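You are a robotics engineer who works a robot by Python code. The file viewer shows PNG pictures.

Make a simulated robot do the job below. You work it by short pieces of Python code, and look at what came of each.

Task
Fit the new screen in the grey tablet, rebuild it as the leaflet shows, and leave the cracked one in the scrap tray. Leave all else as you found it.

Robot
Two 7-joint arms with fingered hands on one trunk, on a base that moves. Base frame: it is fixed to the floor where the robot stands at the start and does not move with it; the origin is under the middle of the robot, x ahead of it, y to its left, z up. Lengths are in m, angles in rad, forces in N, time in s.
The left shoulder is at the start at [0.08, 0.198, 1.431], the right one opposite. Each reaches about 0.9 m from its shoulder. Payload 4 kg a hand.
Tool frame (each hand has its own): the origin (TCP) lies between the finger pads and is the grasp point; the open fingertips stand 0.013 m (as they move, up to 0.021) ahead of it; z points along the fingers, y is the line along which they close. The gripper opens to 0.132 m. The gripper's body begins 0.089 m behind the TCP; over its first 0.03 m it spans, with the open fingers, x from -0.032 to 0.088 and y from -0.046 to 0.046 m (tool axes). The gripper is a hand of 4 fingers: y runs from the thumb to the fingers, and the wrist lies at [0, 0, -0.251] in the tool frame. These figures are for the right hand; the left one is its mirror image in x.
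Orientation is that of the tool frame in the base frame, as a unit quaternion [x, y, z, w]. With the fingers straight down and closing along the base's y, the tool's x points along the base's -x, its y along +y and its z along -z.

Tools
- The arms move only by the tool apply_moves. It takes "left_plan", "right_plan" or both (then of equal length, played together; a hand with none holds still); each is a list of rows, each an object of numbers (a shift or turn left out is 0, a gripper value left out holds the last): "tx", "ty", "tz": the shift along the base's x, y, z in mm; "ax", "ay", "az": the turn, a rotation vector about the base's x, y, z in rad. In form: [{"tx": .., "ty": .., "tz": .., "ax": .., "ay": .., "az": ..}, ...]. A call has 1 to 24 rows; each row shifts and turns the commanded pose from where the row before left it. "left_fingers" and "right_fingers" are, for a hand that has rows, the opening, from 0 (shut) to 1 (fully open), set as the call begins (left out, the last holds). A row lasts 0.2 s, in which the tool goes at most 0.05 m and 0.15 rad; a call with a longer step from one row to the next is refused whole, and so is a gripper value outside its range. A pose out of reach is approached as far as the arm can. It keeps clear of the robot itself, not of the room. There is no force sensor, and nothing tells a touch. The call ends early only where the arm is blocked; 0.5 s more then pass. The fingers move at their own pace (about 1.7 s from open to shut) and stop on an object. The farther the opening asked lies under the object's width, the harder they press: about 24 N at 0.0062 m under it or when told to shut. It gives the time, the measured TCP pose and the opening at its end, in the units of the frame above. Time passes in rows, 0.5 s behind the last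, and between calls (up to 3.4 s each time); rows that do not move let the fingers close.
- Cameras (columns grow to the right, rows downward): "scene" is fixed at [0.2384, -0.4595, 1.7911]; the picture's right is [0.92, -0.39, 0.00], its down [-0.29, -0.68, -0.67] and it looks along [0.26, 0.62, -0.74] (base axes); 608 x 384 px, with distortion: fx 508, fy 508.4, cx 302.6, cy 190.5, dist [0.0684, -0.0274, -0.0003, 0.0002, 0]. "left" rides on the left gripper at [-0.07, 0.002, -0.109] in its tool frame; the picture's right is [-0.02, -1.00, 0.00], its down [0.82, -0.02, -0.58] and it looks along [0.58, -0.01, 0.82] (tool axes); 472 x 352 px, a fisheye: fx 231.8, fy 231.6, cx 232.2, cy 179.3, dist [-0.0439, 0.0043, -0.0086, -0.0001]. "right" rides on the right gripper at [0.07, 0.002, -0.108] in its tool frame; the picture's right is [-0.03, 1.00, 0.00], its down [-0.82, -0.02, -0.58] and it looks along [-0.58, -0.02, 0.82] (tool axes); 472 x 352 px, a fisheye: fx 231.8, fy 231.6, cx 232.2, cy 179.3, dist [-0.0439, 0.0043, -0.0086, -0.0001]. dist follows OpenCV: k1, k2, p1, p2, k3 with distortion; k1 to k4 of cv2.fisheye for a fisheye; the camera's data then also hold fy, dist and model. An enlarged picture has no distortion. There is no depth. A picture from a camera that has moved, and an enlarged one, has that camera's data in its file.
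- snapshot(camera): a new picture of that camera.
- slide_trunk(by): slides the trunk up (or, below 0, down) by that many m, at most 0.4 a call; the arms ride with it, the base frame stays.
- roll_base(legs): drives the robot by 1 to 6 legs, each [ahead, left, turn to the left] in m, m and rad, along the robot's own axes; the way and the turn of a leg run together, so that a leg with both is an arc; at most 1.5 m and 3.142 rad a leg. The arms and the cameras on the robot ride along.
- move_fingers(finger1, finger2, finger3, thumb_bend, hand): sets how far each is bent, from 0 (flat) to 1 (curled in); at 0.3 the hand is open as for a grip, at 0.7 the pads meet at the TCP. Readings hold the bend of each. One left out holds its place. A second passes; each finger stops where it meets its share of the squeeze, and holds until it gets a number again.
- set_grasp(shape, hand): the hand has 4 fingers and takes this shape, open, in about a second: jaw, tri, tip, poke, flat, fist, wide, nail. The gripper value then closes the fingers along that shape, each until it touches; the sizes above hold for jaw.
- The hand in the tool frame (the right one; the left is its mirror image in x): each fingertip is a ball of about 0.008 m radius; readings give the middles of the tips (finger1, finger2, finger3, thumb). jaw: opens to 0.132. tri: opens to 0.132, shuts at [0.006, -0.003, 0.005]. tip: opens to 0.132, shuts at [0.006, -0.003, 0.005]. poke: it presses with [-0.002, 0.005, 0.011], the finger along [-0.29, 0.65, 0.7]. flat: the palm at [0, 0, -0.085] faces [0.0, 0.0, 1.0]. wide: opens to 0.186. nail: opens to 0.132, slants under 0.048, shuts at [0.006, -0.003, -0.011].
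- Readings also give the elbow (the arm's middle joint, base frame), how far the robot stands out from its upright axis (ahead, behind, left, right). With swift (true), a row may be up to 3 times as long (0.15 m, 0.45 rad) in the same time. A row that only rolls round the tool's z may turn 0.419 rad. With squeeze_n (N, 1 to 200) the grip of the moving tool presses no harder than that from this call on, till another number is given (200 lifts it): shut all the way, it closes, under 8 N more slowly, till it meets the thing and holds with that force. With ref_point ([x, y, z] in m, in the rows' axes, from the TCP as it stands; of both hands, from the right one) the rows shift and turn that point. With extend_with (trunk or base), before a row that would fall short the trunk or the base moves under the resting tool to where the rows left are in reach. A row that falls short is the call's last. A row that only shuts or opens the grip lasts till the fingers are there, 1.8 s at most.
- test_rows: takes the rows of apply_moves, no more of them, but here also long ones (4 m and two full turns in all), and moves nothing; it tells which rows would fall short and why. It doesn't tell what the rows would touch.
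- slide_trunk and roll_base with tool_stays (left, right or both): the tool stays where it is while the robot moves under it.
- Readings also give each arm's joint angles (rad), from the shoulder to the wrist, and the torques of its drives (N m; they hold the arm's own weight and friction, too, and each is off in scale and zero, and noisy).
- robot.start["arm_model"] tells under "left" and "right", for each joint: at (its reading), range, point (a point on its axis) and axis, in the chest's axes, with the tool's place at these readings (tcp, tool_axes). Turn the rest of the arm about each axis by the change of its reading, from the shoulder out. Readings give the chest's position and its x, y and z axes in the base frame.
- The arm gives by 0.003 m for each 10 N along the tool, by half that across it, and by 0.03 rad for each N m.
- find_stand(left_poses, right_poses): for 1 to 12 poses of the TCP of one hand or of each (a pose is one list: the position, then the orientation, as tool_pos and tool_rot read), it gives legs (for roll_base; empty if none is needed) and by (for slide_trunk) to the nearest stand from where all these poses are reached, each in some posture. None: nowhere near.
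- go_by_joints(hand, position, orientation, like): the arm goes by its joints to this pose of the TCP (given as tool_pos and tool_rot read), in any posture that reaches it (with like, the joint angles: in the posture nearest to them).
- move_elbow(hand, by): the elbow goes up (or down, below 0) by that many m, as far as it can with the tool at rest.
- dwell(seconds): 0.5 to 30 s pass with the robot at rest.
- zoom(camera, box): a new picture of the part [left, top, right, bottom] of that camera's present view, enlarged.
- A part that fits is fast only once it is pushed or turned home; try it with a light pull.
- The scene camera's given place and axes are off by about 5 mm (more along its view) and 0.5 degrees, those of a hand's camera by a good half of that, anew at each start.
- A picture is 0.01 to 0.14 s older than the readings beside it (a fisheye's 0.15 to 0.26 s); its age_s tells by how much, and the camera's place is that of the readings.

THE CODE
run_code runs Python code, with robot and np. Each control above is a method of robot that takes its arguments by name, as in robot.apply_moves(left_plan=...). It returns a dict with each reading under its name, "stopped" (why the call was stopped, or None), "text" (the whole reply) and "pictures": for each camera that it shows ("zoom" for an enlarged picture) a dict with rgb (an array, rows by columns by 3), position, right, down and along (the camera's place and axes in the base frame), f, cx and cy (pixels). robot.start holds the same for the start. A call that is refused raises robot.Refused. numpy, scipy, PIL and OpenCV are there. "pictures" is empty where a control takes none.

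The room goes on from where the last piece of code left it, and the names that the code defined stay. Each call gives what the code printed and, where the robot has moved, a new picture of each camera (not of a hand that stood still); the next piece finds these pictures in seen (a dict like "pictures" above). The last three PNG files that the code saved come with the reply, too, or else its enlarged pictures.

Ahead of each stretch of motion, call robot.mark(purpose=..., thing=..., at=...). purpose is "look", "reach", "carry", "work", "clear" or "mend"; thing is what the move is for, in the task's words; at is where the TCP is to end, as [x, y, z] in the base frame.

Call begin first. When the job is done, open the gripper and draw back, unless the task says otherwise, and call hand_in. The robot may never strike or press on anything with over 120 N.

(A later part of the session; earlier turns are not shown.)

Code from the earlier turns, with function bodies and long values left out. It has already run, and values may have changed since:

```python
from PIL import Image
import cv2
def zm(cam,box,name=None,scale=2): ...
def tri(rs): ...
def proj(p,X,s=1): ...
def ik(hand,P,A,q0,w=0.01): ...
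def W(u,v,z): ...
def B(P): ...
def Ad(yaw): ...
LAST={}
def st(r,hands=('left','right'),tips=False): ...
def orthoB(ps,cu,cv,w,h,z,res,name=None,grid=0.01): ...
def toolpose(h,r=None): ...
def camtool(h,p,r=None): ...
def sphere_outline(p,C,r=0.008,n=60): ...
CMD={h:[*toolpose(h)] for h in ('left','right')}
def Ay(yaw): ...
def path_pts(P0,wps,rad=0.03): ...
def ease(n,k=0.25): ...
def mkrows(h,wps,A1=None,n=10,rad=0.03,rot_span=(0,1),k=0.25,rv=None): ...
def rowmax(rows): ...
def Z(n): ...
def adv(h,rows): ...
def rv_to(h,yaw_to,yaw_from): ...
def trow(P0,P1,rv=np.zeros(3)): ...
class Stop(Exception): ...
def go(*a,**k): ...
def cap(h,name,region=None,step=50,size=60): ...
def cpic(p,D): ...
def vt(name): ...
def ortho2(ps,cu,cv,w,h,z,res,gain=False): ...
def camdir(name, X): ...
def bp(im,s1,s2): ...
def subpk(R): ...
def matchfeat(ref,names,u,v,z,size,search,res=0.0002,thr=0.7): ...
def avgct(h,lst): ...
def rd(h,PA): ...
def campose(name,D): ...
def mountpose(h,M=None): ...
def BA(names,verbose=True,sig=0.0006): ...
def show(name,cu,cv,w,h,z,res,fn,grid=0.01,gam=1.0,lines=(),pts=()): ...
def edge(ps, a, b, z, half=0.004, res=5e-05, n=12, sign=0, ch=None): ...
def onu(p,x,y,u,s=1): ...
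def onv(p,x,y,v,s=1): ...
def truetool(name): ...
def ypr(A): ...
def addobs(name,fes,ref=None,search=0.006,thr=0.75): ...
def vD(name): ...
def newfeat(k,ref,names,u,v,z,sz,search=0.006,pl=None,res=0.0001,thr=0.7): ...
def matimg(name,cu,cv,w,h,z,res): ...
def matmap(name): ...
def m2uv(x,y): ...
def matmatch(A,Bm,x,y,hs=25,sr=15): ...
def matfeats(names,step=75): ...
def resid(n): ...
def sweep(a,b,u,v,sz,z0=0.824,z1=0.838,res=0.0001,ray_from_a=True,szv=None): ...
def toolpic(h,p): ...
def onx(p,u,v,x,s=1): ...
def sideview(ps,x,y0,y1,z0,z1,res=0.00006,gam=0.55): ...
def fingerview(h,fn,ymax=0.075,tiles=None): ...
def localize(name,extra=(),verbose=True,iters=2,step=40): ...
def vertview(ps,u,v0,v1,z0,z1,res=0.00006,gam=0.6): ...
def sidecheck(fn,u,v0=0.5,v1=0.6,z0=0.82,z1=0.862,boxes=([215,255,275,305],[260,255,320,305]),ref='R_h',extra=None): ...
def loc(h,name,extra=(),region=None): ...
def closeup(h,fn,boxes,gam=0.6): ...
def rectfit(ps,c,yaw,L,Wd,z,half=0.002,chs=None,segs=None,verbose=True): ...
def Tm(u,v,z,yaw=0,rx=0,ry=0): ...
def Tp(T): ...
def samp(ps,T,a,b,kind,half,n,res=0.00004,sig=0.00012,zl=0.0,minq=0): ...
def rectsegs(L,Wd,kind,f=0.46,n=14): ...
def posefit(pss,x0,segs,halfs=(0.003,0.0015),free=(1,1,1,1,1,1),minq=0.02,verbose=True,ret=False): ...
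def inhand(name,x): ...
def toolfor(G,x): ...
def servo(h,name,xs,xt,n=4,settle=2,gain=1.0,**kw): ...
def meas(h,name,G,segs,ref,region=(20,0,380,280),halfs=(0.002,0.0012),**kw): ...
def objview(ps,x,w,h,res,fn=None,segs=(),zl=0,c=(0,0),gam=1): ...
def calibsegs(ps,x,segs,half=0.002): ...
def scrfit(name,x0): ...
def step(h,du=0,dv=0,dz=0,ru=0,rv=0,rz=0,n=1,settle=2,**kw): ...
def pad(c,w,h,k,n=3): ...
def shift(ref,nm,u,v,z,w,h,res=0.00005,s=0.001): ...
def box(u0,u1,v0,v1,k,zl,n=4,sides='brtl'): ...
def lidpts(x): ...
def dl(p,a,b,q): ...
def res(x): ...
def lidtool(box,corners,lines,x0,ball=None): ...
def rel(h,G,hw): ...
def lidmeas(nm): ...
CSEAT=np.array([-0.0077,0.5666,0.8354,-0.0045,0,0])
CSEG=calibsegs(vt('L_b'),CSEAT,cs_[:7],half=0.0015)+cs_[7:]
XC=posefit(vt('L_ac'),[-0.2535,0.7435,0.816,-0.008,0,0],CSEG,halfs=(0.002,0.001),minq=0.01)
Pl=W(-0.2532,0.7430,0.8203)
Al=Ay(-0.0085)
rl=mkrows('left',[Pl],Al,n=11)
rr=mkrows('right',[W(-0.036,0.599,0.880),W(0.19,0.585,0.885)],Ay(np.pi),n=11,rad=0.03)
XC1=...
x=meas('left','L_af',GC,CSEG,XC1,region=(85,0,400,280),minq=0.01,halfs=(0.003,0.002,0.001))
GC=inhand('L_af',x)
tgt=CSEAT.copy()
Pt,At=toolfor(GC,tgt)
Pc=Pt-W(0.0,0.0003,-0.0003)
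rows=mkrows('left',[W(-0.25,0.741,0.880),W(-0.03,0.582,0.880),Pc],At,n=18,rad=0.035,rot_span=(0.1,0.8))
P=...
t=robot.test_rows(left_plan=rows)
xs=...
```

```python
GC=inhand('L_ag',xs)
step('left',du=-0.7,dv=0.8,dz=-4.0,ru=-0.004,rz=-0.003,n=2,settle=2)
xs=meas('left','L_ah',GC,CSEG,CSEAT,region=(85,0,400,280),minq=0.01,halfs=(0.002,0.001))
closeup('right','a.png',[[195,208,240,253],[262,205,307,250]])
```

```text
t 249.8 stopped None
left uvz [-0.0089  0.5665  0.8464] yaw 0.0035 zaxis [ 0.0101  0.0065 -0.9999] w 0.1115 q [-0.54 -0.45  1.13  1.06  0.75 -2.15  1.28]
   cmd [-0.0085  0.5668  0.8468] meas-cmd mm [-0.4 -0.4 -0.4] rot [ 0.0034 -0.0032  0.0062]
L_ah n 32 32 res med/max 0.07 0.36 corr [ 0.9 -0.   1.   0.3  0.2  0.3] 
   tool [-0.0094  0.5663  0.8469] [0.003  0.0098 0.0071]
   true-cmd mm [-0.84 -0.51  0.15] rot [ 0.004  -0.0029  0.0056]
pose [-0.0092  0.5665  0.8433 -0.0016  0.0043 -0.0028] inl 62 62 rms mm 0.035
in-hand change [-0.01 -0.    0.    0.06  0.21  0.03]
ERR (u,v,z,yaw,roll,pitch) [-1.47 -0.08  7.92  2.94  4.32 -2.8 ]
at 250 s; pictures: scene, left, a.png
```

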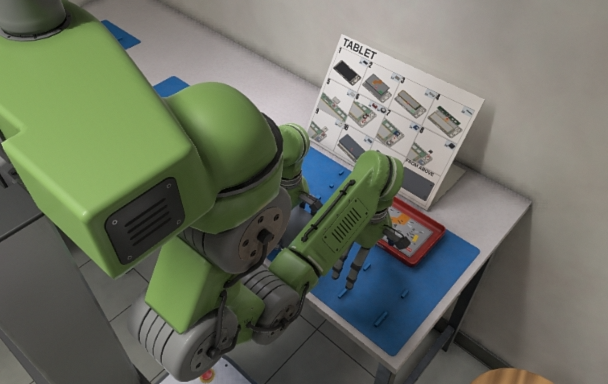

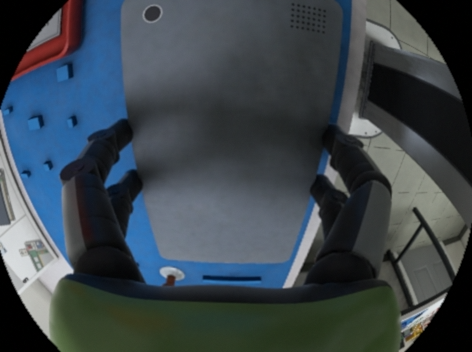

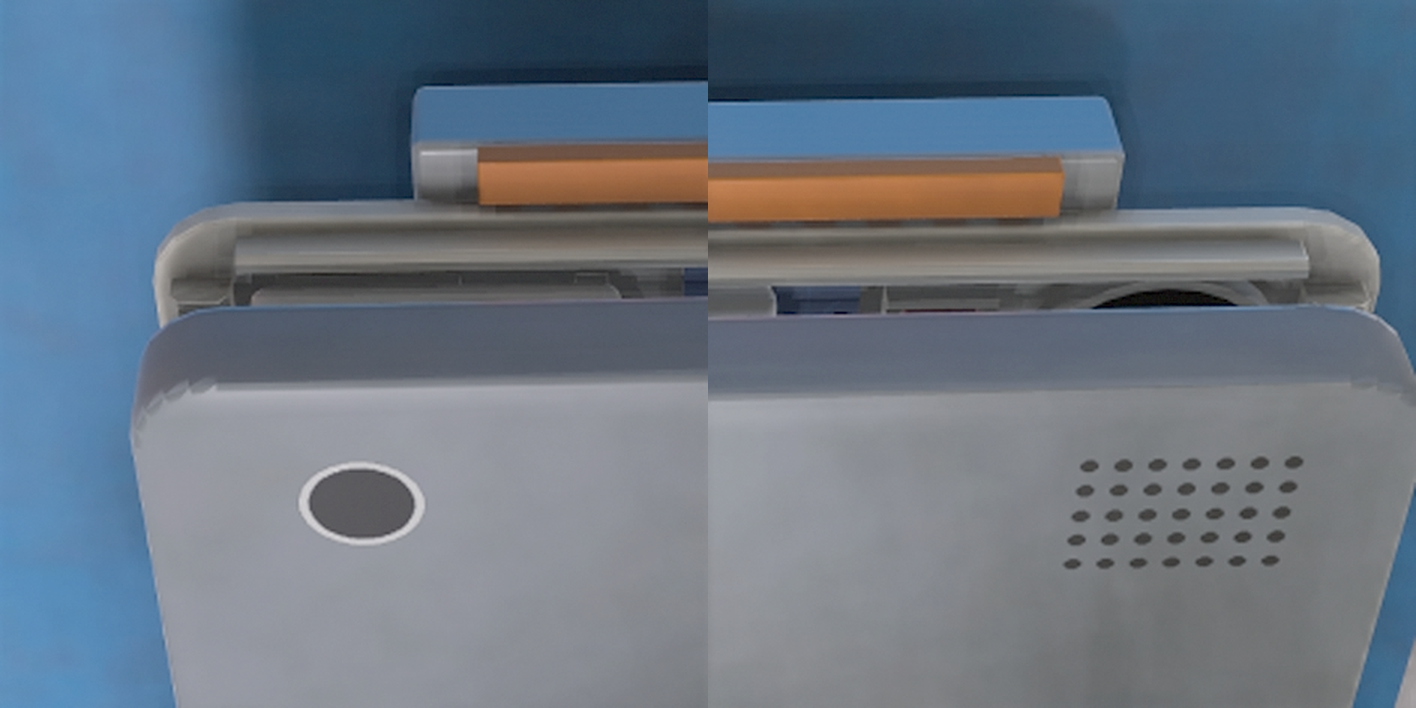

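```python
step('left',du=0.9,dv=0.1,dz=-1.2,rz=-0.002,n=1,settle=2)
xs=meas('left','L_ai',GC,CSEG,CSEAT,region=(85,0,400,280),minq=0.01,halfs=(0.002,0.001))
closeup('right','a.png',[[195,208,240,253],[262,205,307,250]])
```

```text
t 250.5 stopped None
left uvz [-0.0084  0.567   0.8462] yaw -0.0064 zaxis [ 0.0091  0.0081 -0.9999] w 0.1115 q [-0.54 -0.44  1.13  1.06  0.75 -2.15  1.27]
   cmd [-0.0076  0.5669  0.8456] meas-cmd mm [-0.8  0.1  0.6] rot [ 0.0052 -0.0022 -0.0018]
L_ai n 32 32 res med/max 0.09 0.28 corr [ 0.5  0.5 -0.4 -0.1  1.3  0.8] 
   tool [-0.0081  0.5666  0.8461] [-0.0058  0.009   0.0059]
   true-cmd mm [-0.44 -0.32  0.56] rot [ 0.003  -0.0021 -0.0012]
pose [-0.0079  0.5668  0.8425 -0.0104  0.0032 -0.002 ] inl 62 62 rms mm 0.033
in-hand change [-0.01 -0.    0.01  0.06  0.15 -0.01]
ERR (u,v,z,yaw,roll,pitch) [-0.17  0.2   7.14 -5.89  3.21 -2.02]
at 251 s; pictures: scene, a.png
```

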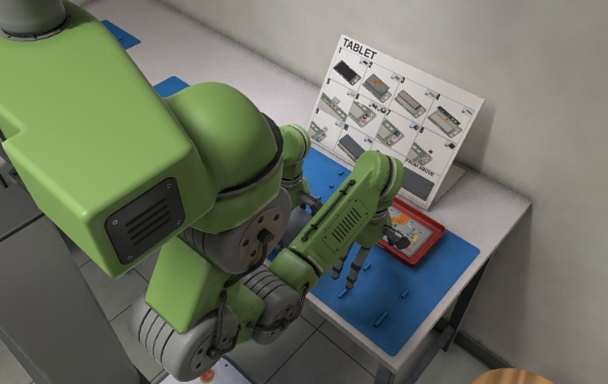

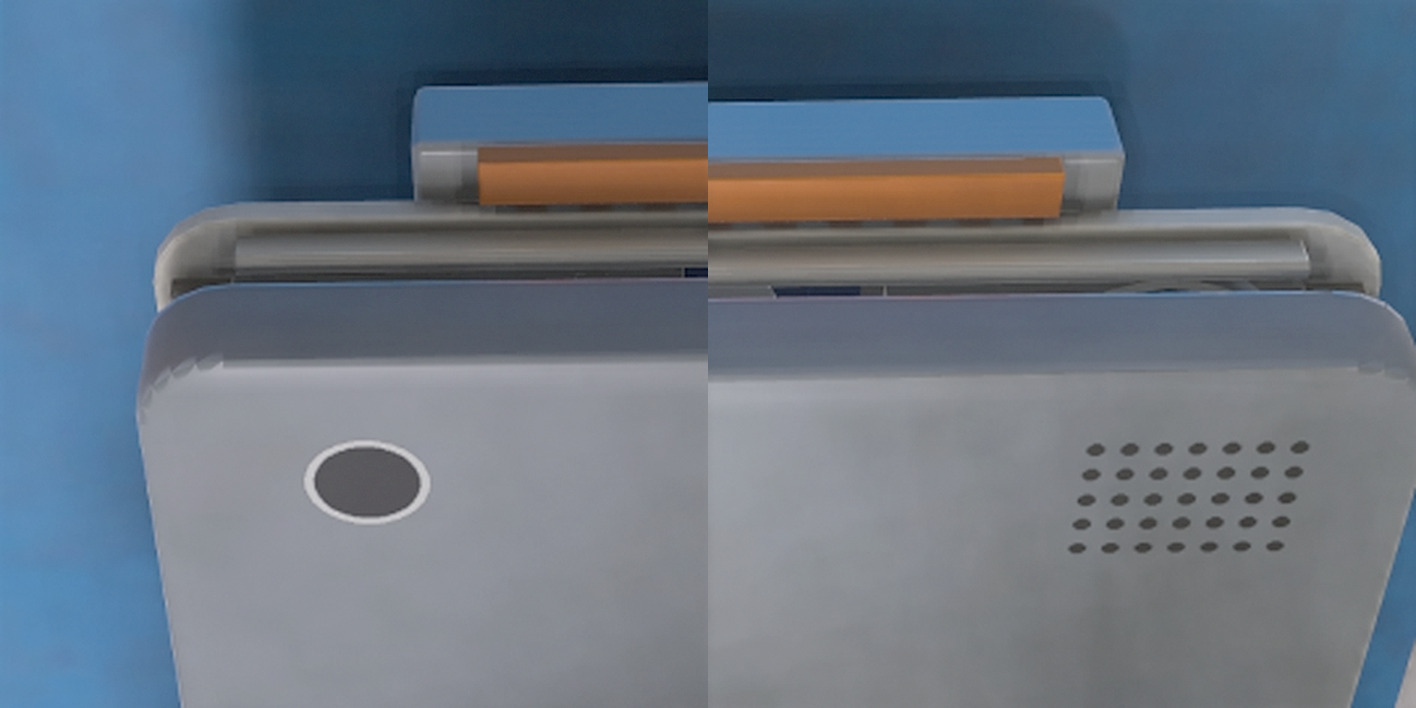

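```python
step('left',du=0.35,dv=0.0,dz=-3.0,rz=0.005,n=2,settle=2)
xs=meas('left','L_aj',GC,CSEG,CSEAT,region=(85,0,400,280),minq=0.01,halfs=(0.002,0.001))
closeup('right','a.png',[[195,208,240,253],[262,205,307,250]])
```

```text
t 251.4 stopped None
left uvz [-0.007   0.5667  0.8441] yaw 0.0024 zaxis [ 0.0084  0.0054 -0.9999] w 0.1115 q [-0.54 -0.43  1.12  1.05  0.74 -2.14  1.28]
   cmd [-0.0073  0.5669  0.8426] meas-cmd mm [ 0.3 -0.3  1.5] rot [ 0.0024 -0.0016  0.0021]
L_aj n 31 31 res med/max 0.07 0.25 corr [ 0.6 -0.9  0.4 -0.  -0.6 -0.2] 
   tool [-0.0058  0.5664  0.8426] [0.0024 0.0079 0.0036]
   true-cmd mm [ 1.46 -0.5   0.02] rot [ 0.0006 -0.001   0.002 ]
pose [-0.0056  0.5666  0.839  -0.0022  0.0008 -0.0003] inl 62 62 rms mm 0.037
in-hand change [-0.03 -0.02  0.    0.01  0.08  0.65]
ERR (u,v,z,yaw,roll,pitch) [ 2.05 -0.01  3.59  2.26  0.77 -0.3 ]
at 251 s; pictures: scene, left, a.png
```

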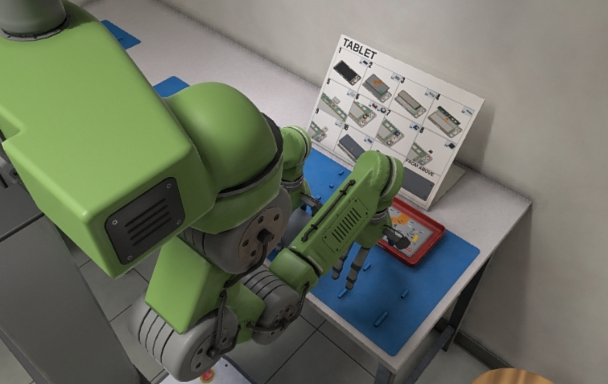

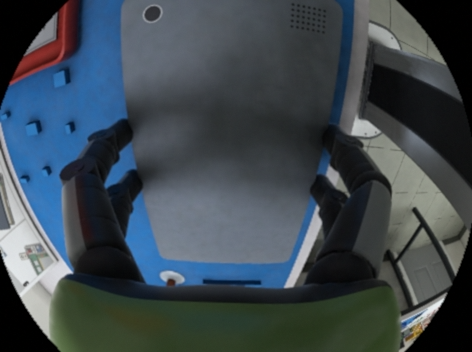

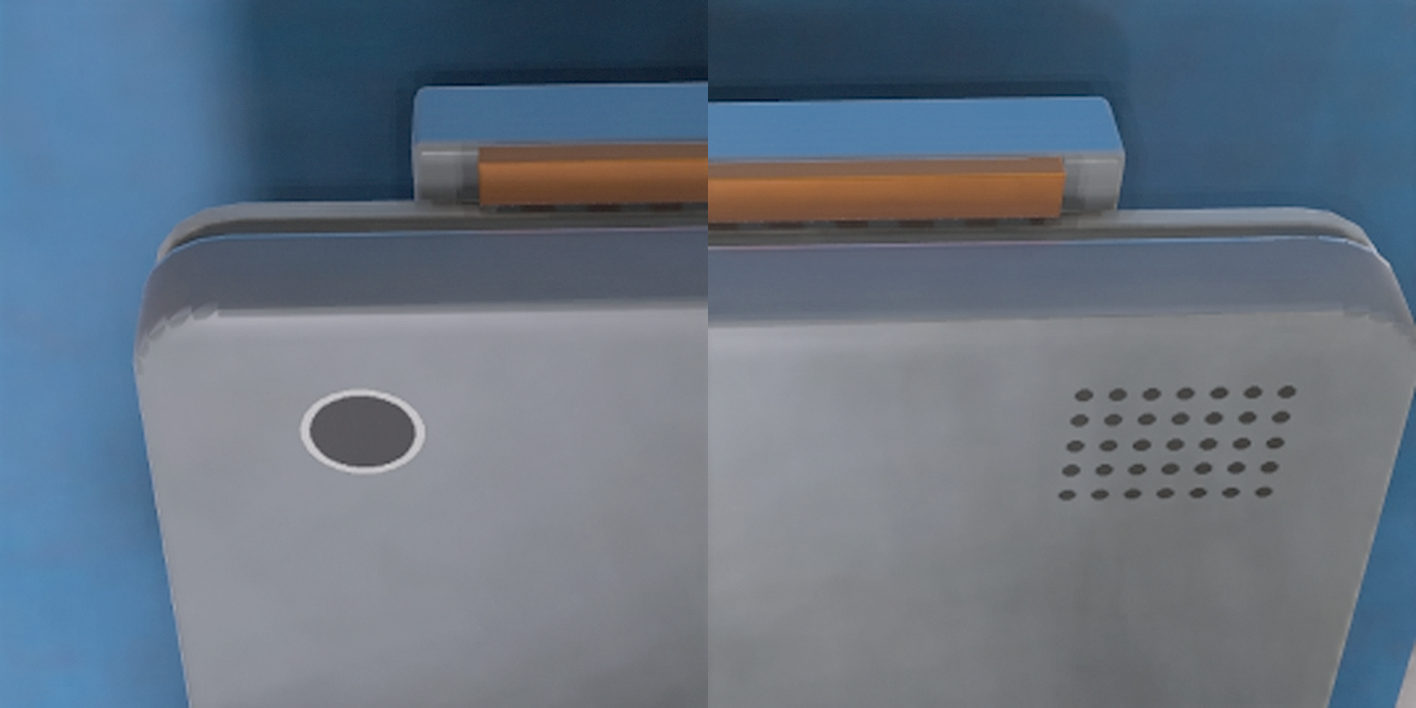

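```python
xs=meas('left','L_ak',GC,CSEG,CSEAT,region=(85,0,400,280),minq=0.01,halfs=(0.002,0.001))
e=(xs-CSEAT)*1000
step('left',du=-0.55*e[0],dv=-0.5*e[1],dz=0.0,n=1,settle=3)
xs=meas('left','L_al',GC,CSEG,CSEAT,region=(85,0,400,280),minq=0.01,halfs=(0.002,0.001))
closeup('right','a.png',[[195,208,240,253],[262,205,307,250]])
```

```text
L_ak n 31 31 res med/max 0.07 0.22 corr [ 0.7 -0.9  0.4 -0.1 -0.6 -0.3] 
   tool [-0.0058  0.5665  0.8426] [0.0024 0.008  0.0036]
   true-cmd mm [ 1.46 -0.49  0.05] rot [ 0.0006 -0.0011  0.002 ]
pose [-0.0056  0.5666  0.839  -0.0022  0.0006 -0.0004] inl 62 62 rms mm 0.036
in-hand change [-0.03 -0.01  0.    0.01 -0.04  0.65]
ERR (u,v,z,yaw,roll,pitch) [ 2.06  0.01  3.62  2.27  0.63 -0.38]
t 252.3 stopped None
left uvz [-0.0067  0.5653  0.8437] yaw 0.0024 zaxis [ 0.0084  0.0054 -0.9999] w 0.1115 q [-0.54 -0.44  1.12  1.05  0.74 -2.14  1.28]
   cmd [-0.0084  0.5669  0.8426] meas-cmd mm [ 1.7 -1.6  1.1] rot [ 0.0024 -0.0016  0.0021]
L_al n 30 30 res med/max 0.08 0.31 corr [-0.3  0.9 -1.9  0.7  1.3 -0.4] 
   tool [-0.0076  0.5662  0.8432] [0.0028 0.0094 0.0047]
   true-cmd mm [ 0.8  -0.72  0.68] rot [ 0.0017 -0.0025  0.0025]
pose [-0.0074  0.5664  0.8397 -0.0018  0.0018 -0.0024] inl 62 62 rms mm 0.036
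in-hand change [-0.   -0.   -0.    0.04 -0.06  0.08]
ERR (u,v,z,yaw,roll,pitch) [ 0.29 -0.2   4.25  2.72  1.75 -2.38]
at 252 s; pictures: scene, a.png
```

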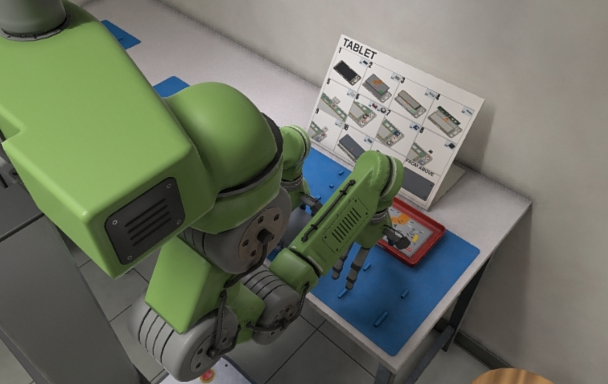

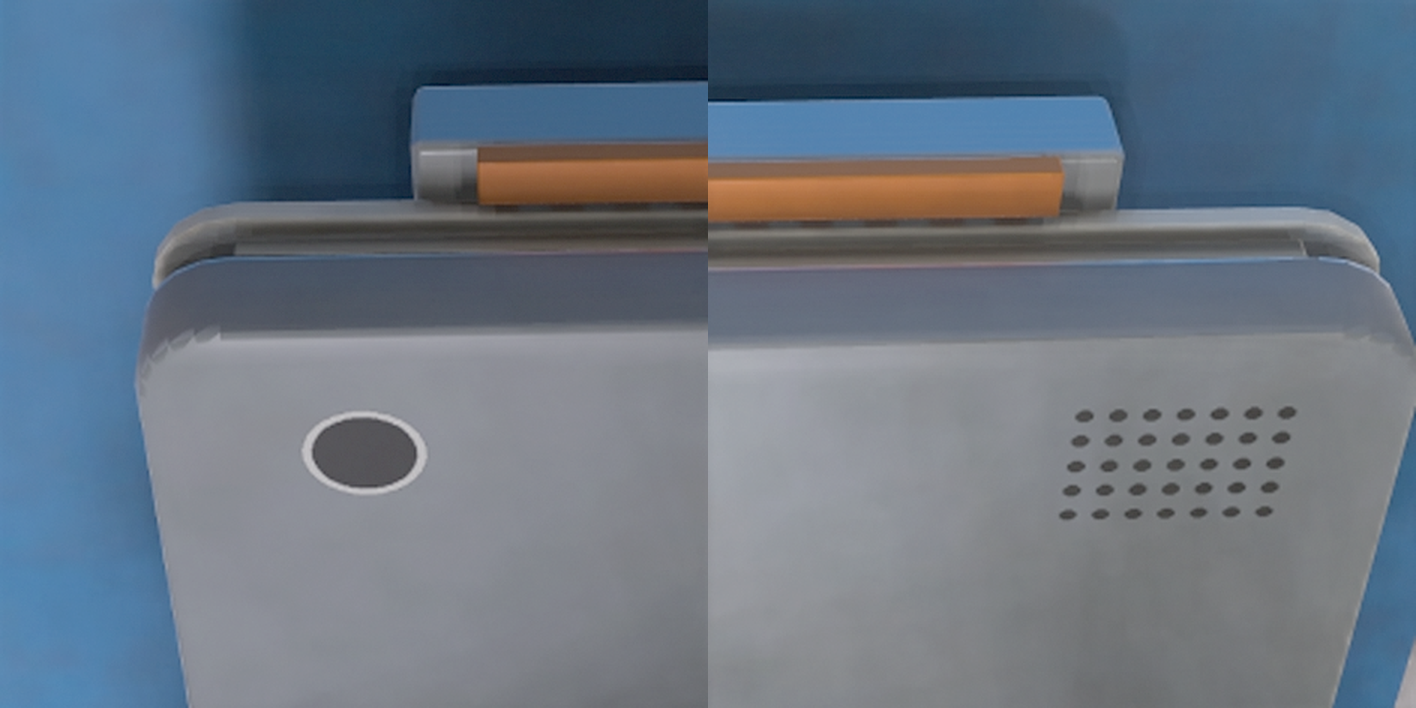

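```python
step('left',du=0.0,dv=0.25,dz=-2.0,n=2,settle=2)
xs=meas('left','L_am',GC,CSEG,CSEAT,region=(85,0,400,280),minq=0.01,halfs=(0.002,0.001))
closeup('right','a.png',[[195,208,240,253],[262,205,307,250]])
```

```text
t 253.4 stopped None
left uvz [-0.0081  0.5663  0.8405] yaw 0.0024 zaxis [ 0.0084  0.0054 -0.9999] w 0.1115 q [-0.54 -0.44  1.11  1.05  0.74 -2.13  1.27]
   cmd [-0.0084  0.5672  0.8406] meas-cmd mm [ 0.3 -0.9 -0.1] rot [ 0.0024 -0.0016  0.0021]
L_am n 30 30 res med/max 0.07 0.35 corr [-0.3  0.1 -0.1 -0.6  0.1  0.8] 
   tool [-0.0083  0.5666  0.8402] [0.0027 0.0093 0.0045]
   true-cmd mm [ 0.16 -0.62 -0.4 ] rot [ 0.0015 -0.0025  0.0023]
pose [-0.008   0.5667  0.8366 -0.002   0.0018 -0.0033] inl 62 62 rms mm 0.035
in-hand change [ 0.01 -0.01  0.01 -0.12  0.2  -0.94]
ERR (u,v,z,yaw,roll,pitch) [-0.33  0.14  1.18  2.46  1.78 -3.31]
at 253 s; pictures: scene, a.png
```

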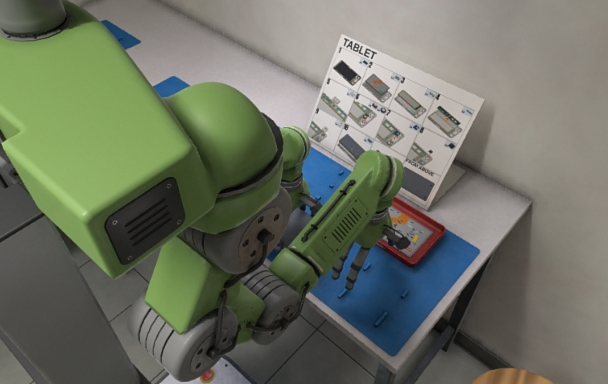

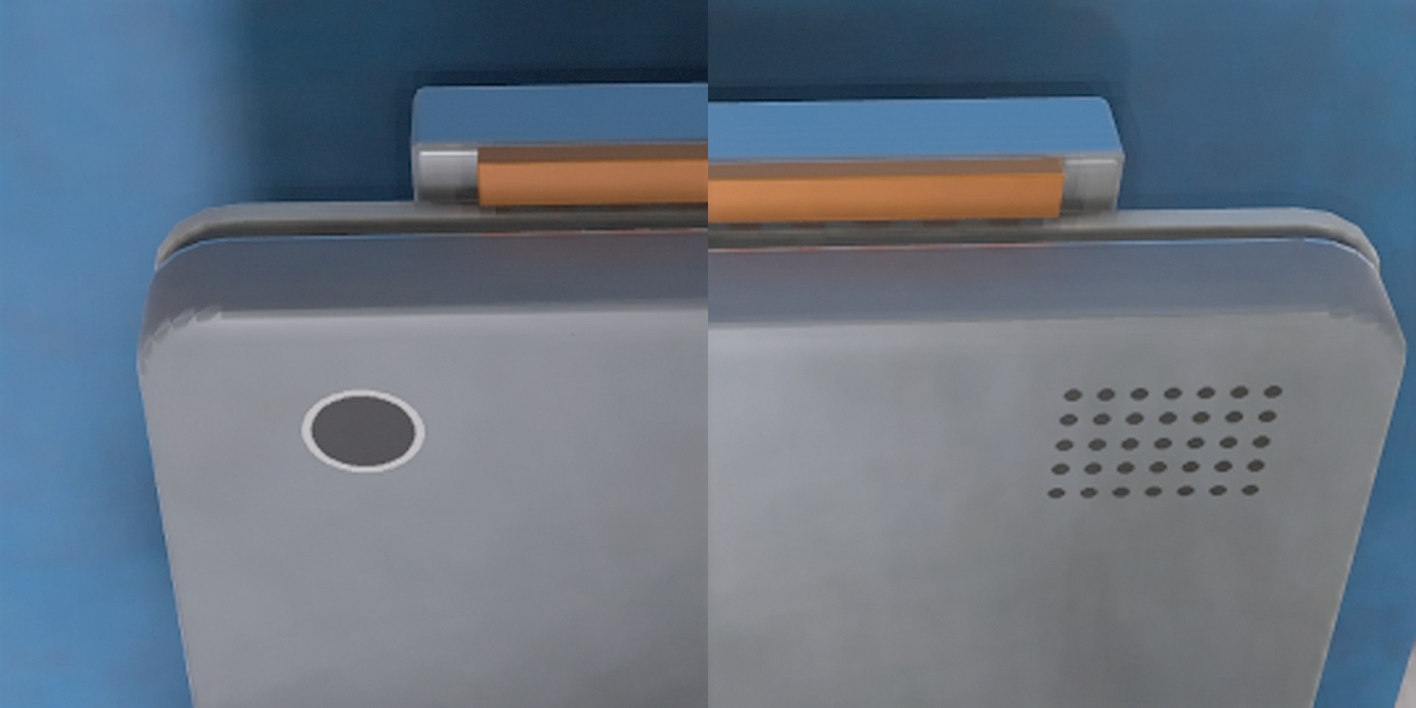

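```python
step('left',du=0.3,dv=0.0,dz=-3.2,n=2,settle=2,tips=True)
xs=meas('left','L_an',GC,CSEG,CSEAT,region=(85,0,400,280),minq=0.01,halfs=(0.002,0.001))
closeup('right','a.png',[[195,208,240,253],[262,205,307,250]])
```

```text
t 254.3 stopped None
left uvz [-0.0083  0.5663  0.8385] yaw 0.0024 zaxis [ 0.0084  0.0054 -0.9999] w 0.1115 q [-0.54 -0.43  1.11  1.05  0.74 -2.13  1.26]
   tips [[-0.0183, 0.0628, 0.0059], [0.0188, 0.0623, 0.0064], [0.0177, -0.0623, 0.0068], [-0.0172, -0.0635, 0.0061]] tq [0.32, 7.26, 10.58, 6.09, -0.31, -0.11, 0.08]
   cmd [-0.0081  0.5672  0.8374] meas-cmd mm [-0.2 -0.9  1.1] rot [ 0.0024 -0.0016  0.0021]
L_an n 32 32 res med/max 0.07 0.26 corr [ 2.1 -0.5 -0.9  1.3 -0.1 -0.6] 
   tool [-0.008   0.5665  0.8389] [0.0028 0.01   0.0032]
   true-cmd mm [ 0.14 -0.69  1.51] rot [ 0.0002 -0.0031  0.0025]
pose [-0.0077  0.5666  0.8355 -0.0024 -0.0007 -0.0005] inl 62 62 rms mm 0.036
in-hand change [ 0.02 -0.03  0.19 -0.59 -1.02  2.46]
ERR (u,v,z,yaw,roll,pitch) [-0.05  0.04  0.08  2.11 -0.73 -0.54]
at 254 s; pictures: scene, a.png
```

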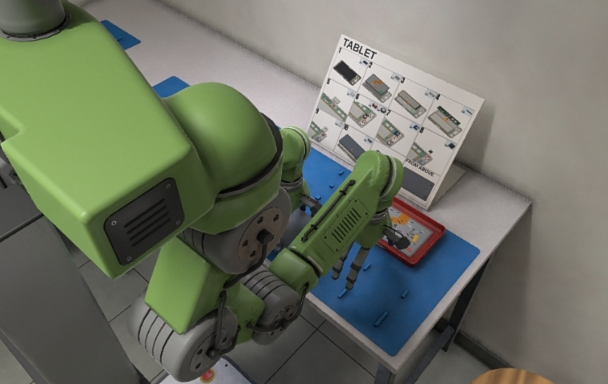

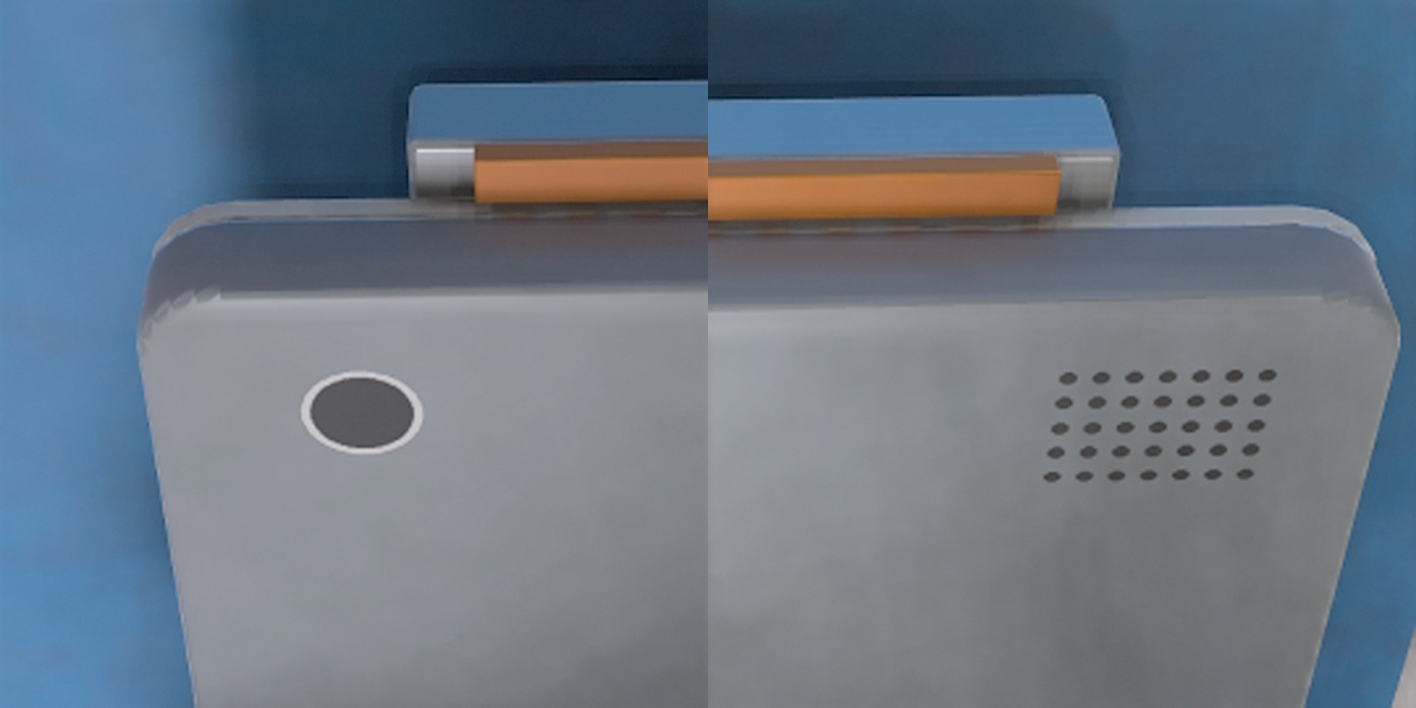

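```python
robot.mark(purpose='work',thing='back cover',at=list(CMD['left'][0]-np.array([0,0,0.003])))
step('left',dz=-3.5,n=2,settle=2,tips=True)
xs=meas('left','L_ao',GC,CSEG,CSEAT,region=(85,0,400,280),minq=0.01,halfs=(0.002,0.001))
robot.mark(purpose='clear',thing='back cover',at=list(W(-0.10,0.565,0.95)))
step('left',dz=3.5,n=1,settle=0)
go(left=Z(4),left_fingers=1.0,tips=True)
xs=meas('left','L_ap',GC,CSEG,CSEAT,region=(85,0,400,280),minq=0.01,halfs=(0.002,0.001))
rel('left',inhand('L_ap',xs),0.0572)
closeup('right','a.png',[[195,208,240,253],[262,205,307,250]])
```

```text
t 255.2 stopped None
left uvz [-0.0083  0.5664  0.838 ] yaw 0.0024 zaxis [ 0.0101  0.0065 -0.9999] w 0.1114 q [-0.54 -0.43  1.1   1.04  0.74 -2.12  1.26]
   tips [[-0.0176, 0.0619, 0.0061], [0.0183, 0.062, 0.0055], [0.0177, -0.0623, 0.0068], [-0.0172, -0.0635, 0.0061]] tq [0.17, 5.4, 8.23, 4.8, -0.17, 0.14, 0.1]
   cmd [-0.0081  0.5672  0.8339] meas-cmd mm [-0.2 -0.8  4.1] rot [ 0.0034 -0.0032  0.0021]
L_ao n 31 31 res med/max 0.08 0.22 corr [ 1.7 -0.5 -0.9  1.3 -0.1 -0.6] 
   tool [-0.0079  0.5666  0.8384] [0.0029 0.0101 0.0048]
   true-cmd mm [ 0.2  -0.59  4.57] rot [ 0.0017 -0.0033  0.0025]
pose [-0.0077  0.5666  0.8355 -0.0023 -0.0004 -0.0005] inl 62 62 rms mm 0.035
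in-hand change [-0.05 -0.14  0.62 -0.59 -2.23  2.69]
ERR (u,v,z,yaw,roll,pitch) [-0.05  0.03  0.05  2.18 -0.4  -0.49]
t 255.8 stopped None
left uvz [-0.0082  0.5663  0.8385] yaw 0.0024 zaxis [ 0.0084  0.0054 -0.9999] w 0.1115 q [-0.54 -0.43  1.11  1.05  0.74 -2.13  1.27]
   cmd [-0.0081  0.5672  0.8374] meas-cmd mm [-0.1 -0.9  1.1] rot [ 0.0024 -0.0016  0.0021]
t 257.7 stopped None
left uvz [-0.0081  0.5666  0.8379] yaw 0.0024 zaxis [ 0.0084  0.0054 -0.9999] w 0.1314 q [-0.54 -0.43  1.11  1.05  0.74 -2.12  1.27]
   tips [[-0.0176, 0.0742, 0.0065], [0.0182, 0.0741, 0.0061], [0.0175, -0.0743, 0.0065], [-0.0178, -0.0735, 0.0052]] tq [0.09, 8.08, 11.28, 6.83, 0.0, -0.19, 0.07]
   cmd [-0.0081  0.5672  0.8374] meas-cmd mm [ 0.  -0.6  0.5] rot [ 0.0024 -0.0016  0.0021]
L_ap n 31 31 res med/max 0.07 0.19 corr [ 0.4  0.5  0.1  0.1 -0.5 -0.8] 
   tool [-0.0076  0.5661  0.8379] [0.0027 0.0088 0.0047]
   true-cmd mm [ 0.48 -1.09  0.51] rot [ 0.0017 -0.002   0.0023]
pose [-0.0077  0.5666  0.8355 -0.0025 -0.0002 -0.0002] inl 62 62 rms mm 0.037
in-hand change [-0.29  0.34  1.17 -0.6  -1.9   1.65]
ERR (u,v,z,yaw,roll,pitch) [-0.02  0.02  0.05  1.98 -0.16 -0.24]
tips in part frame (x, outside edge, above top): [(np.float64(17.4), np.float64(16.6), np.float64(-3.6)), (np.float64(-18.5), np.float64(16.3), np.float64(-3.5)), (np.float64(-17.0), np.float64(17.7), np.float64(-4.6)), (np.float64(18.3), np.float64(16.7), np.float64(-3.0))]
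at 258 s; pictures: scene, left, a.png
```

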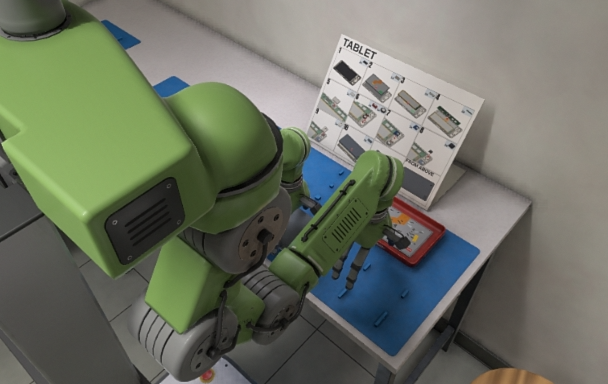

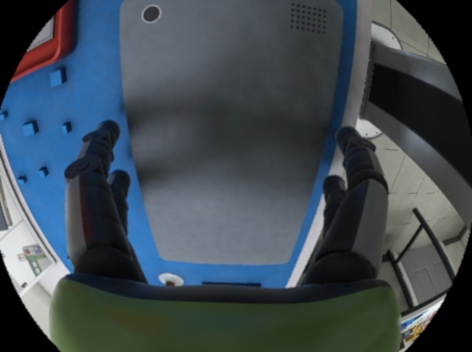

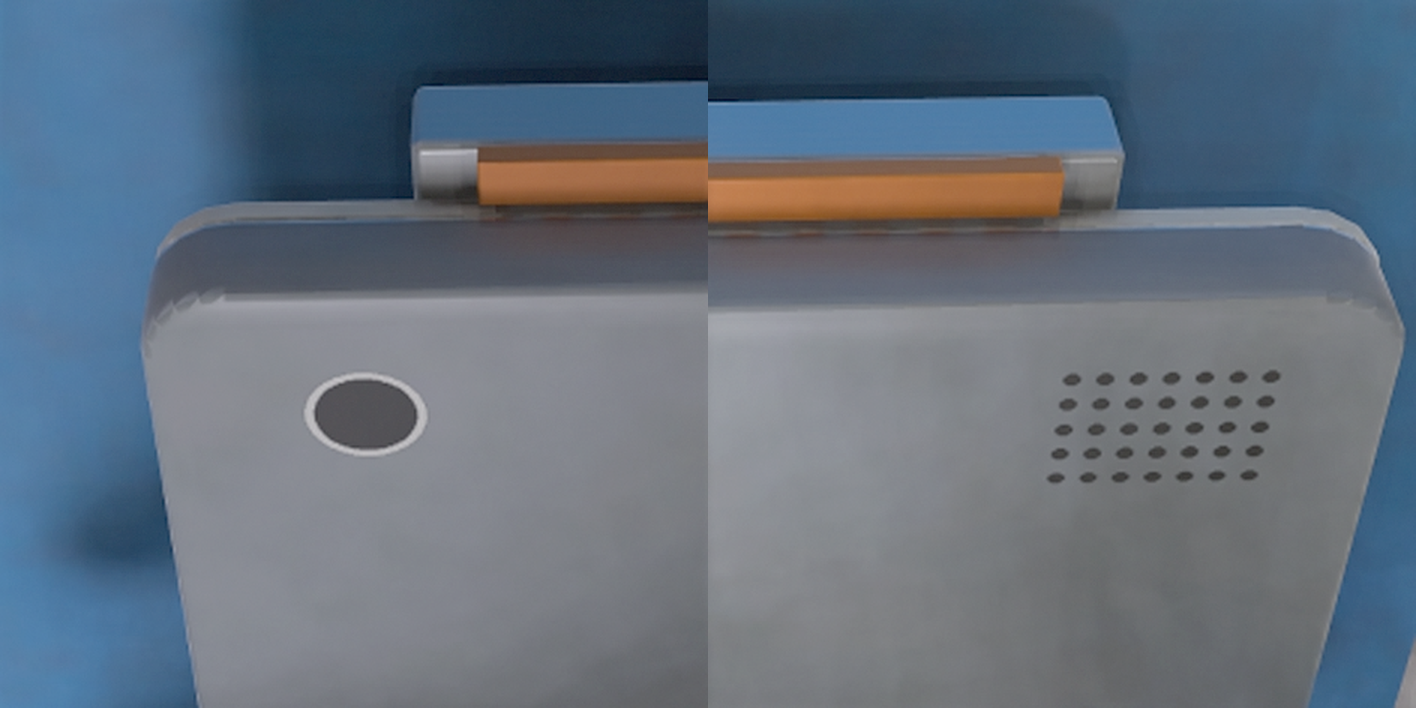

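```python
rl=mkrows('left',[W(-0.0081,0.5672,0.90),W(-0.10,0.57,0.97)],Ay(0),n=9,rad=0.04)
rr=mkrows('right',[W(0.235,0.585,0.97)],Ay(np.pi),n=9)
t=robot.test_rows(left_plan=rl,right_plan=rr); print(t['text'])
if 'every row is in reach' in t['text']:
    robot.mark(purpose='clear',thing='back cover',at=list(W(-0.10,0.57,0.97)))
    go(left=rl+Z(1),right=rr+Z(1))
    loc('left','L_aq',region=(60,0,400,290)); loc('right','R_bx',region=(60,0,400,290))
    x=posefit(vt('L_aq'),CSEAT,CSEG,halfs=(0.002,0.001),minq=0.01); print((x-CSEAT)*1000)
    show(vt('L_aq')+vt('R_bx'),0.0,0.68,0.78,0.46,0.803,0.00055,'a.png',grid=0.05)
```

```text
every row is in reach
left fingertips at the last pose, as now bent (base frame): [[0.55, 0.345, 0.965], [0.535, 0.377, 0.965], [0.401, 0.315, 0.964], [0.416, 0.283, 0.965]]
right fingertips at the last pose, as now bent (base frame): [[0.571, -0.014, 0.963], [0.556, 0.019, 0.963], [0.691, 0.081, 0.963], [0.705, 0.048, 0.963]]
t 260.5 stopped None
left uvz [-0.1032  0.5719  0.9717] yaw 0.0007 zaxis [ 0.0034  0.0022 -1.    ] w 0.1314 q [-0.29 -0.7   1.57  1.11  1.06 -2.59  1.35]
right uvz [0.2349 0.586  0.9686] yaw -3.1409 zaxis [ 0.0006  0.0028 -1.    ] w 0.1315 q [ 0.12 -0.68  1.52  1.14  1.08 -2.62 -2.17]
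   cmd [-0.1   0.57  0.97] meas-cmd mm [-3.2  1.9  1.7] rot [ 0.0022 -0.0034  0.0007]
   cmd [0.235 0.585 0.97 ] meas-cmd mm [-0.1  1.  -1.4] rot [ 0.0028 -0.0006  0.0007]
L_aq n 202 202 res med/max 0.09 0.65 corr [-1.2 -0.4  0.9  0.  -0.3  0.4] 
   tool [-0.1021  0.571   0.971 ] [0.0022 0.0046 0.0016]
   true-cmd mm [-2.13  0.99  1.03] rot [ 0.0016 -0.0046  0.0022]
R_bx n 364 364 res med/max 0.1 0.56 corr [-1.   1.   1.5 -1.  -1.4  0.6] 
   tool [0.2356 0.5853 0.9685] [-3.1394  0.0013  0.0006]
   true-cmd mm [ 0.63  0.27 -1.49] rot [ 0.0006 -0.0013  0.0021]
pose [-0.008   0.5664  0.8367 -0.0045  0.0031  0.0072] inl 29 29 rms mm 0.049
[-0.3027 -0.2189  1.2628 -0.0042  3.0886  7.2081]
at 261 s; pictures: scene, right, left, a.png
```

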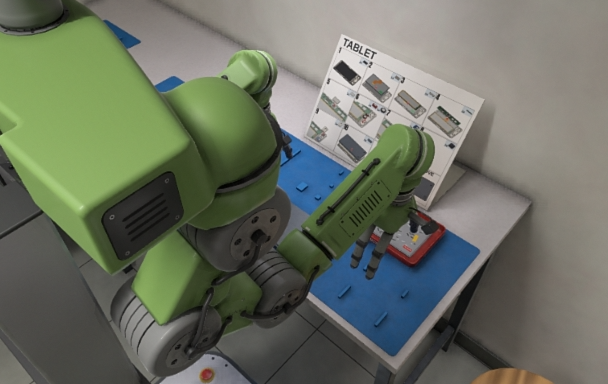

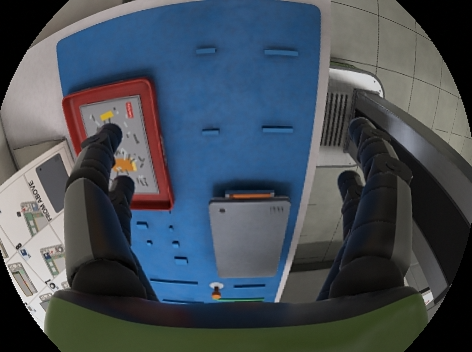

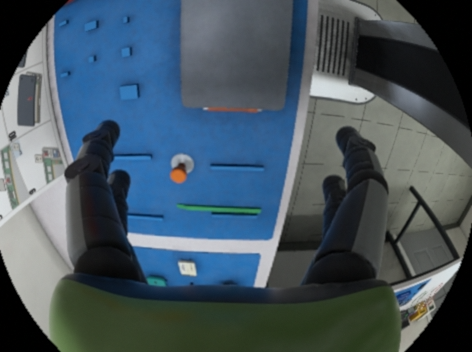

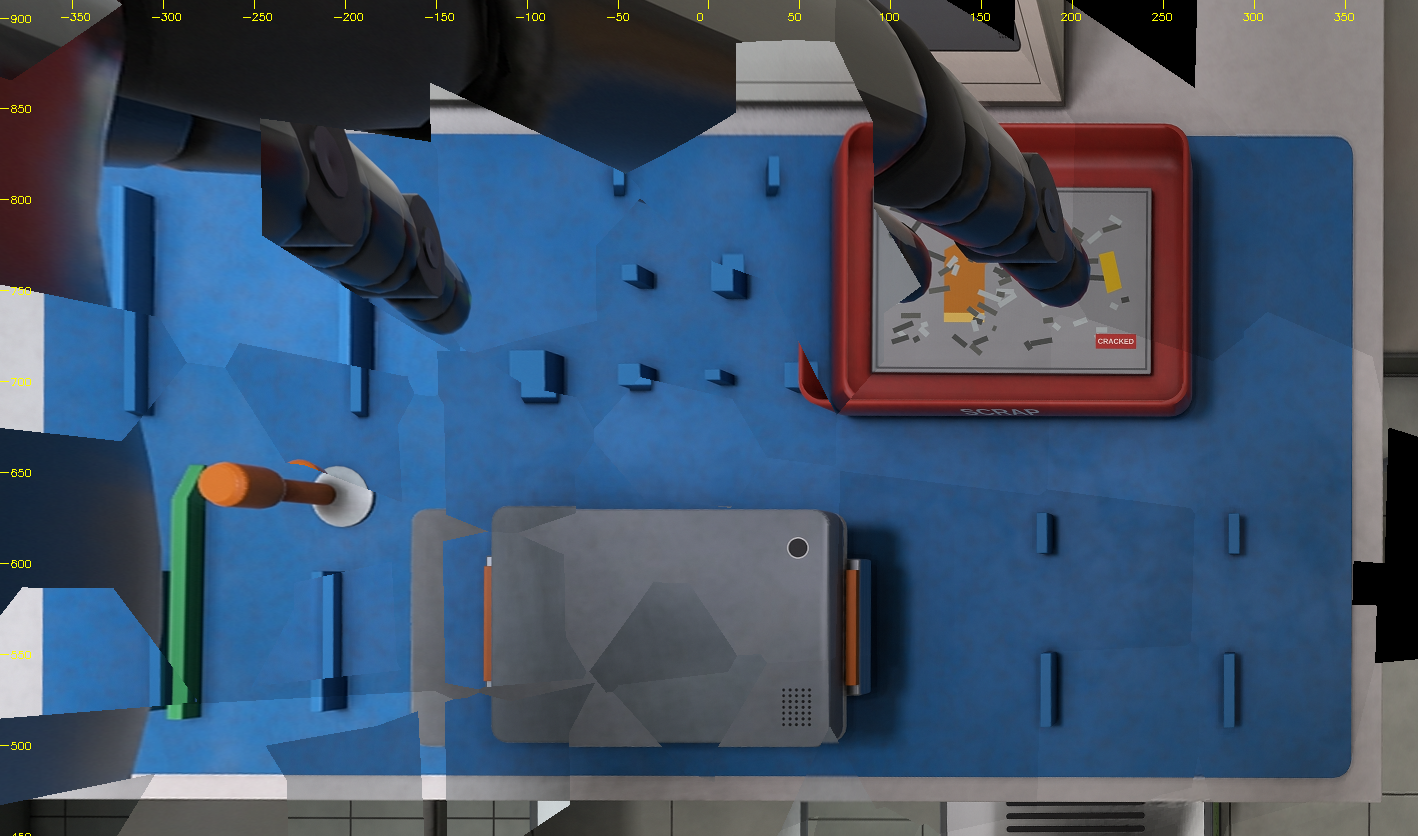

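```python
a=show('L_a',-0.24,0.59,0.2,0.2,0.803,0.0003,None,grid=0.02)
b=show('L_aq',-0.24,0.59,0.2,0.2,0.803,0.0003,None,grid=0.02)
Image.fromarray(np.hstack([a,b])).save('a.png')
def endview(nm,u,res=0.0001):
    ps=vt(nm); vs=np.arange(0.50,0.635,res); zs=np.arange(0.845,0.815,-res); V,Zz=np.meshgrid(vs,zs)
    P=np.outer(np.full(V.size,u),W(1,0,0))+np.outer(V.ravel(),W(0,1,0))+np.outer(Zz.ravel(),W(0,0,1))
    out=np.zeros(V.shape+(3,),np.uint8);best=np.full(V.shape,-1e9)
    for p in ps:
        hh,ww=p['rgb'].shape[:2]; uv=proj(p,P).reshape(V.shape+(2,)).astype(np.float32)
        sc=np.minimum(np.minimum(uv[...,0],ww-1-uv[...,0]),np.minimum(uv[...,1],hh-1-uv[...,1])); s2=np.minimum(sc,40)+p['f']/20; m=(sc>=1)&(s2>best)
        im=cv2.remap(p['rgb'],uv[...,0],uv[...,1],cv2.INTER_CUBIC); out[m]=im[m];best[m]=s2[m]
    return (255*(out/255.)**0.6).astype(np.uint8)
Image.fromarray(np.vstack([endview('R_d',0.0933),endview('R_bx',0.0933)])).save('b.png')
print(LAST['left_grip_width'],LAST['right_grip_width'])
```

```text
0.1314 0.1315
at 261 s; pictures: a.png, b.png
```

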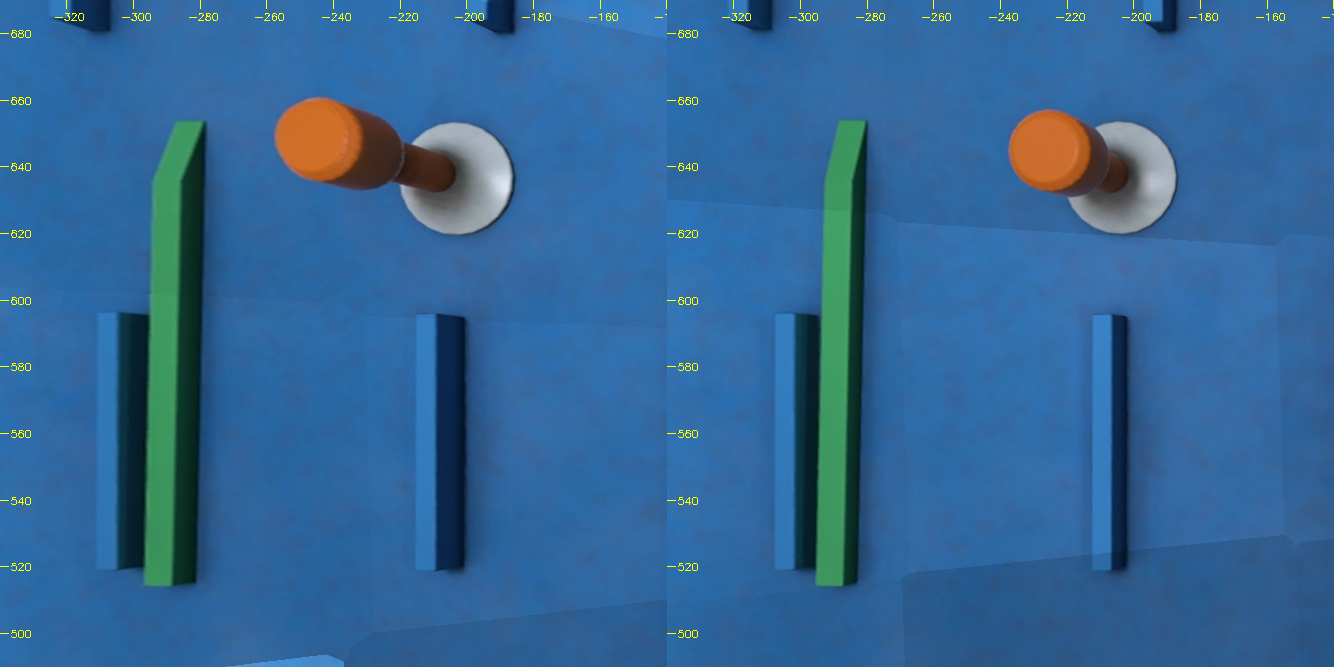

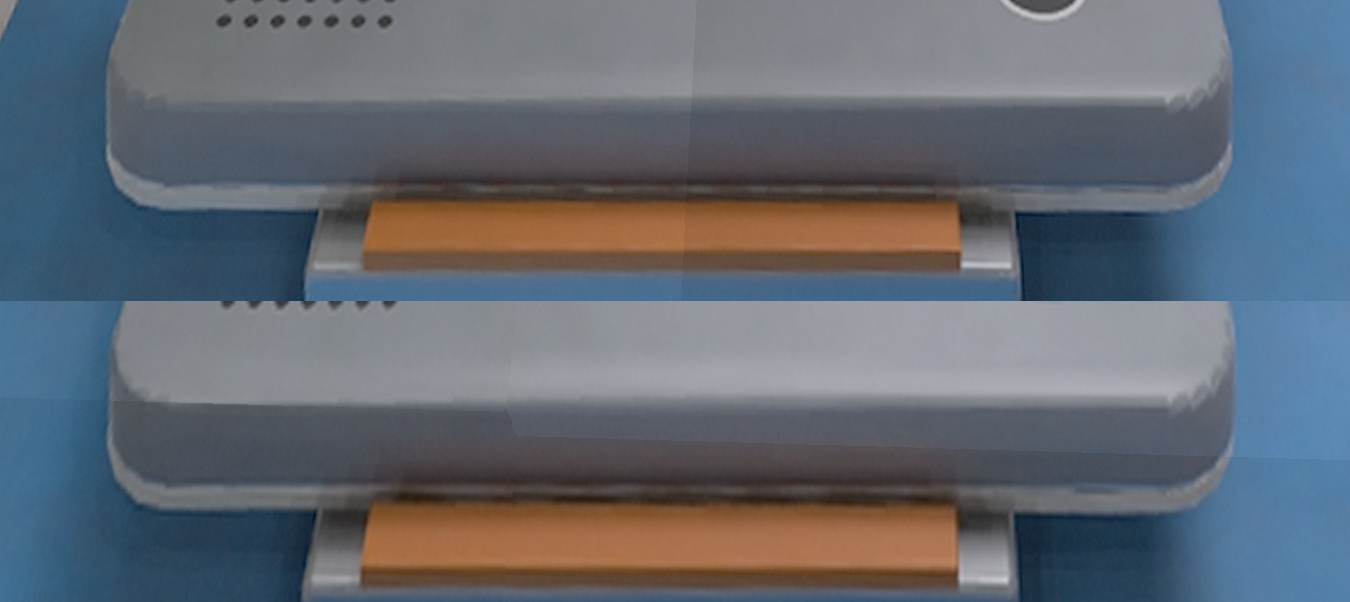

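Request:
hand_in()

```text
Handed in.
```

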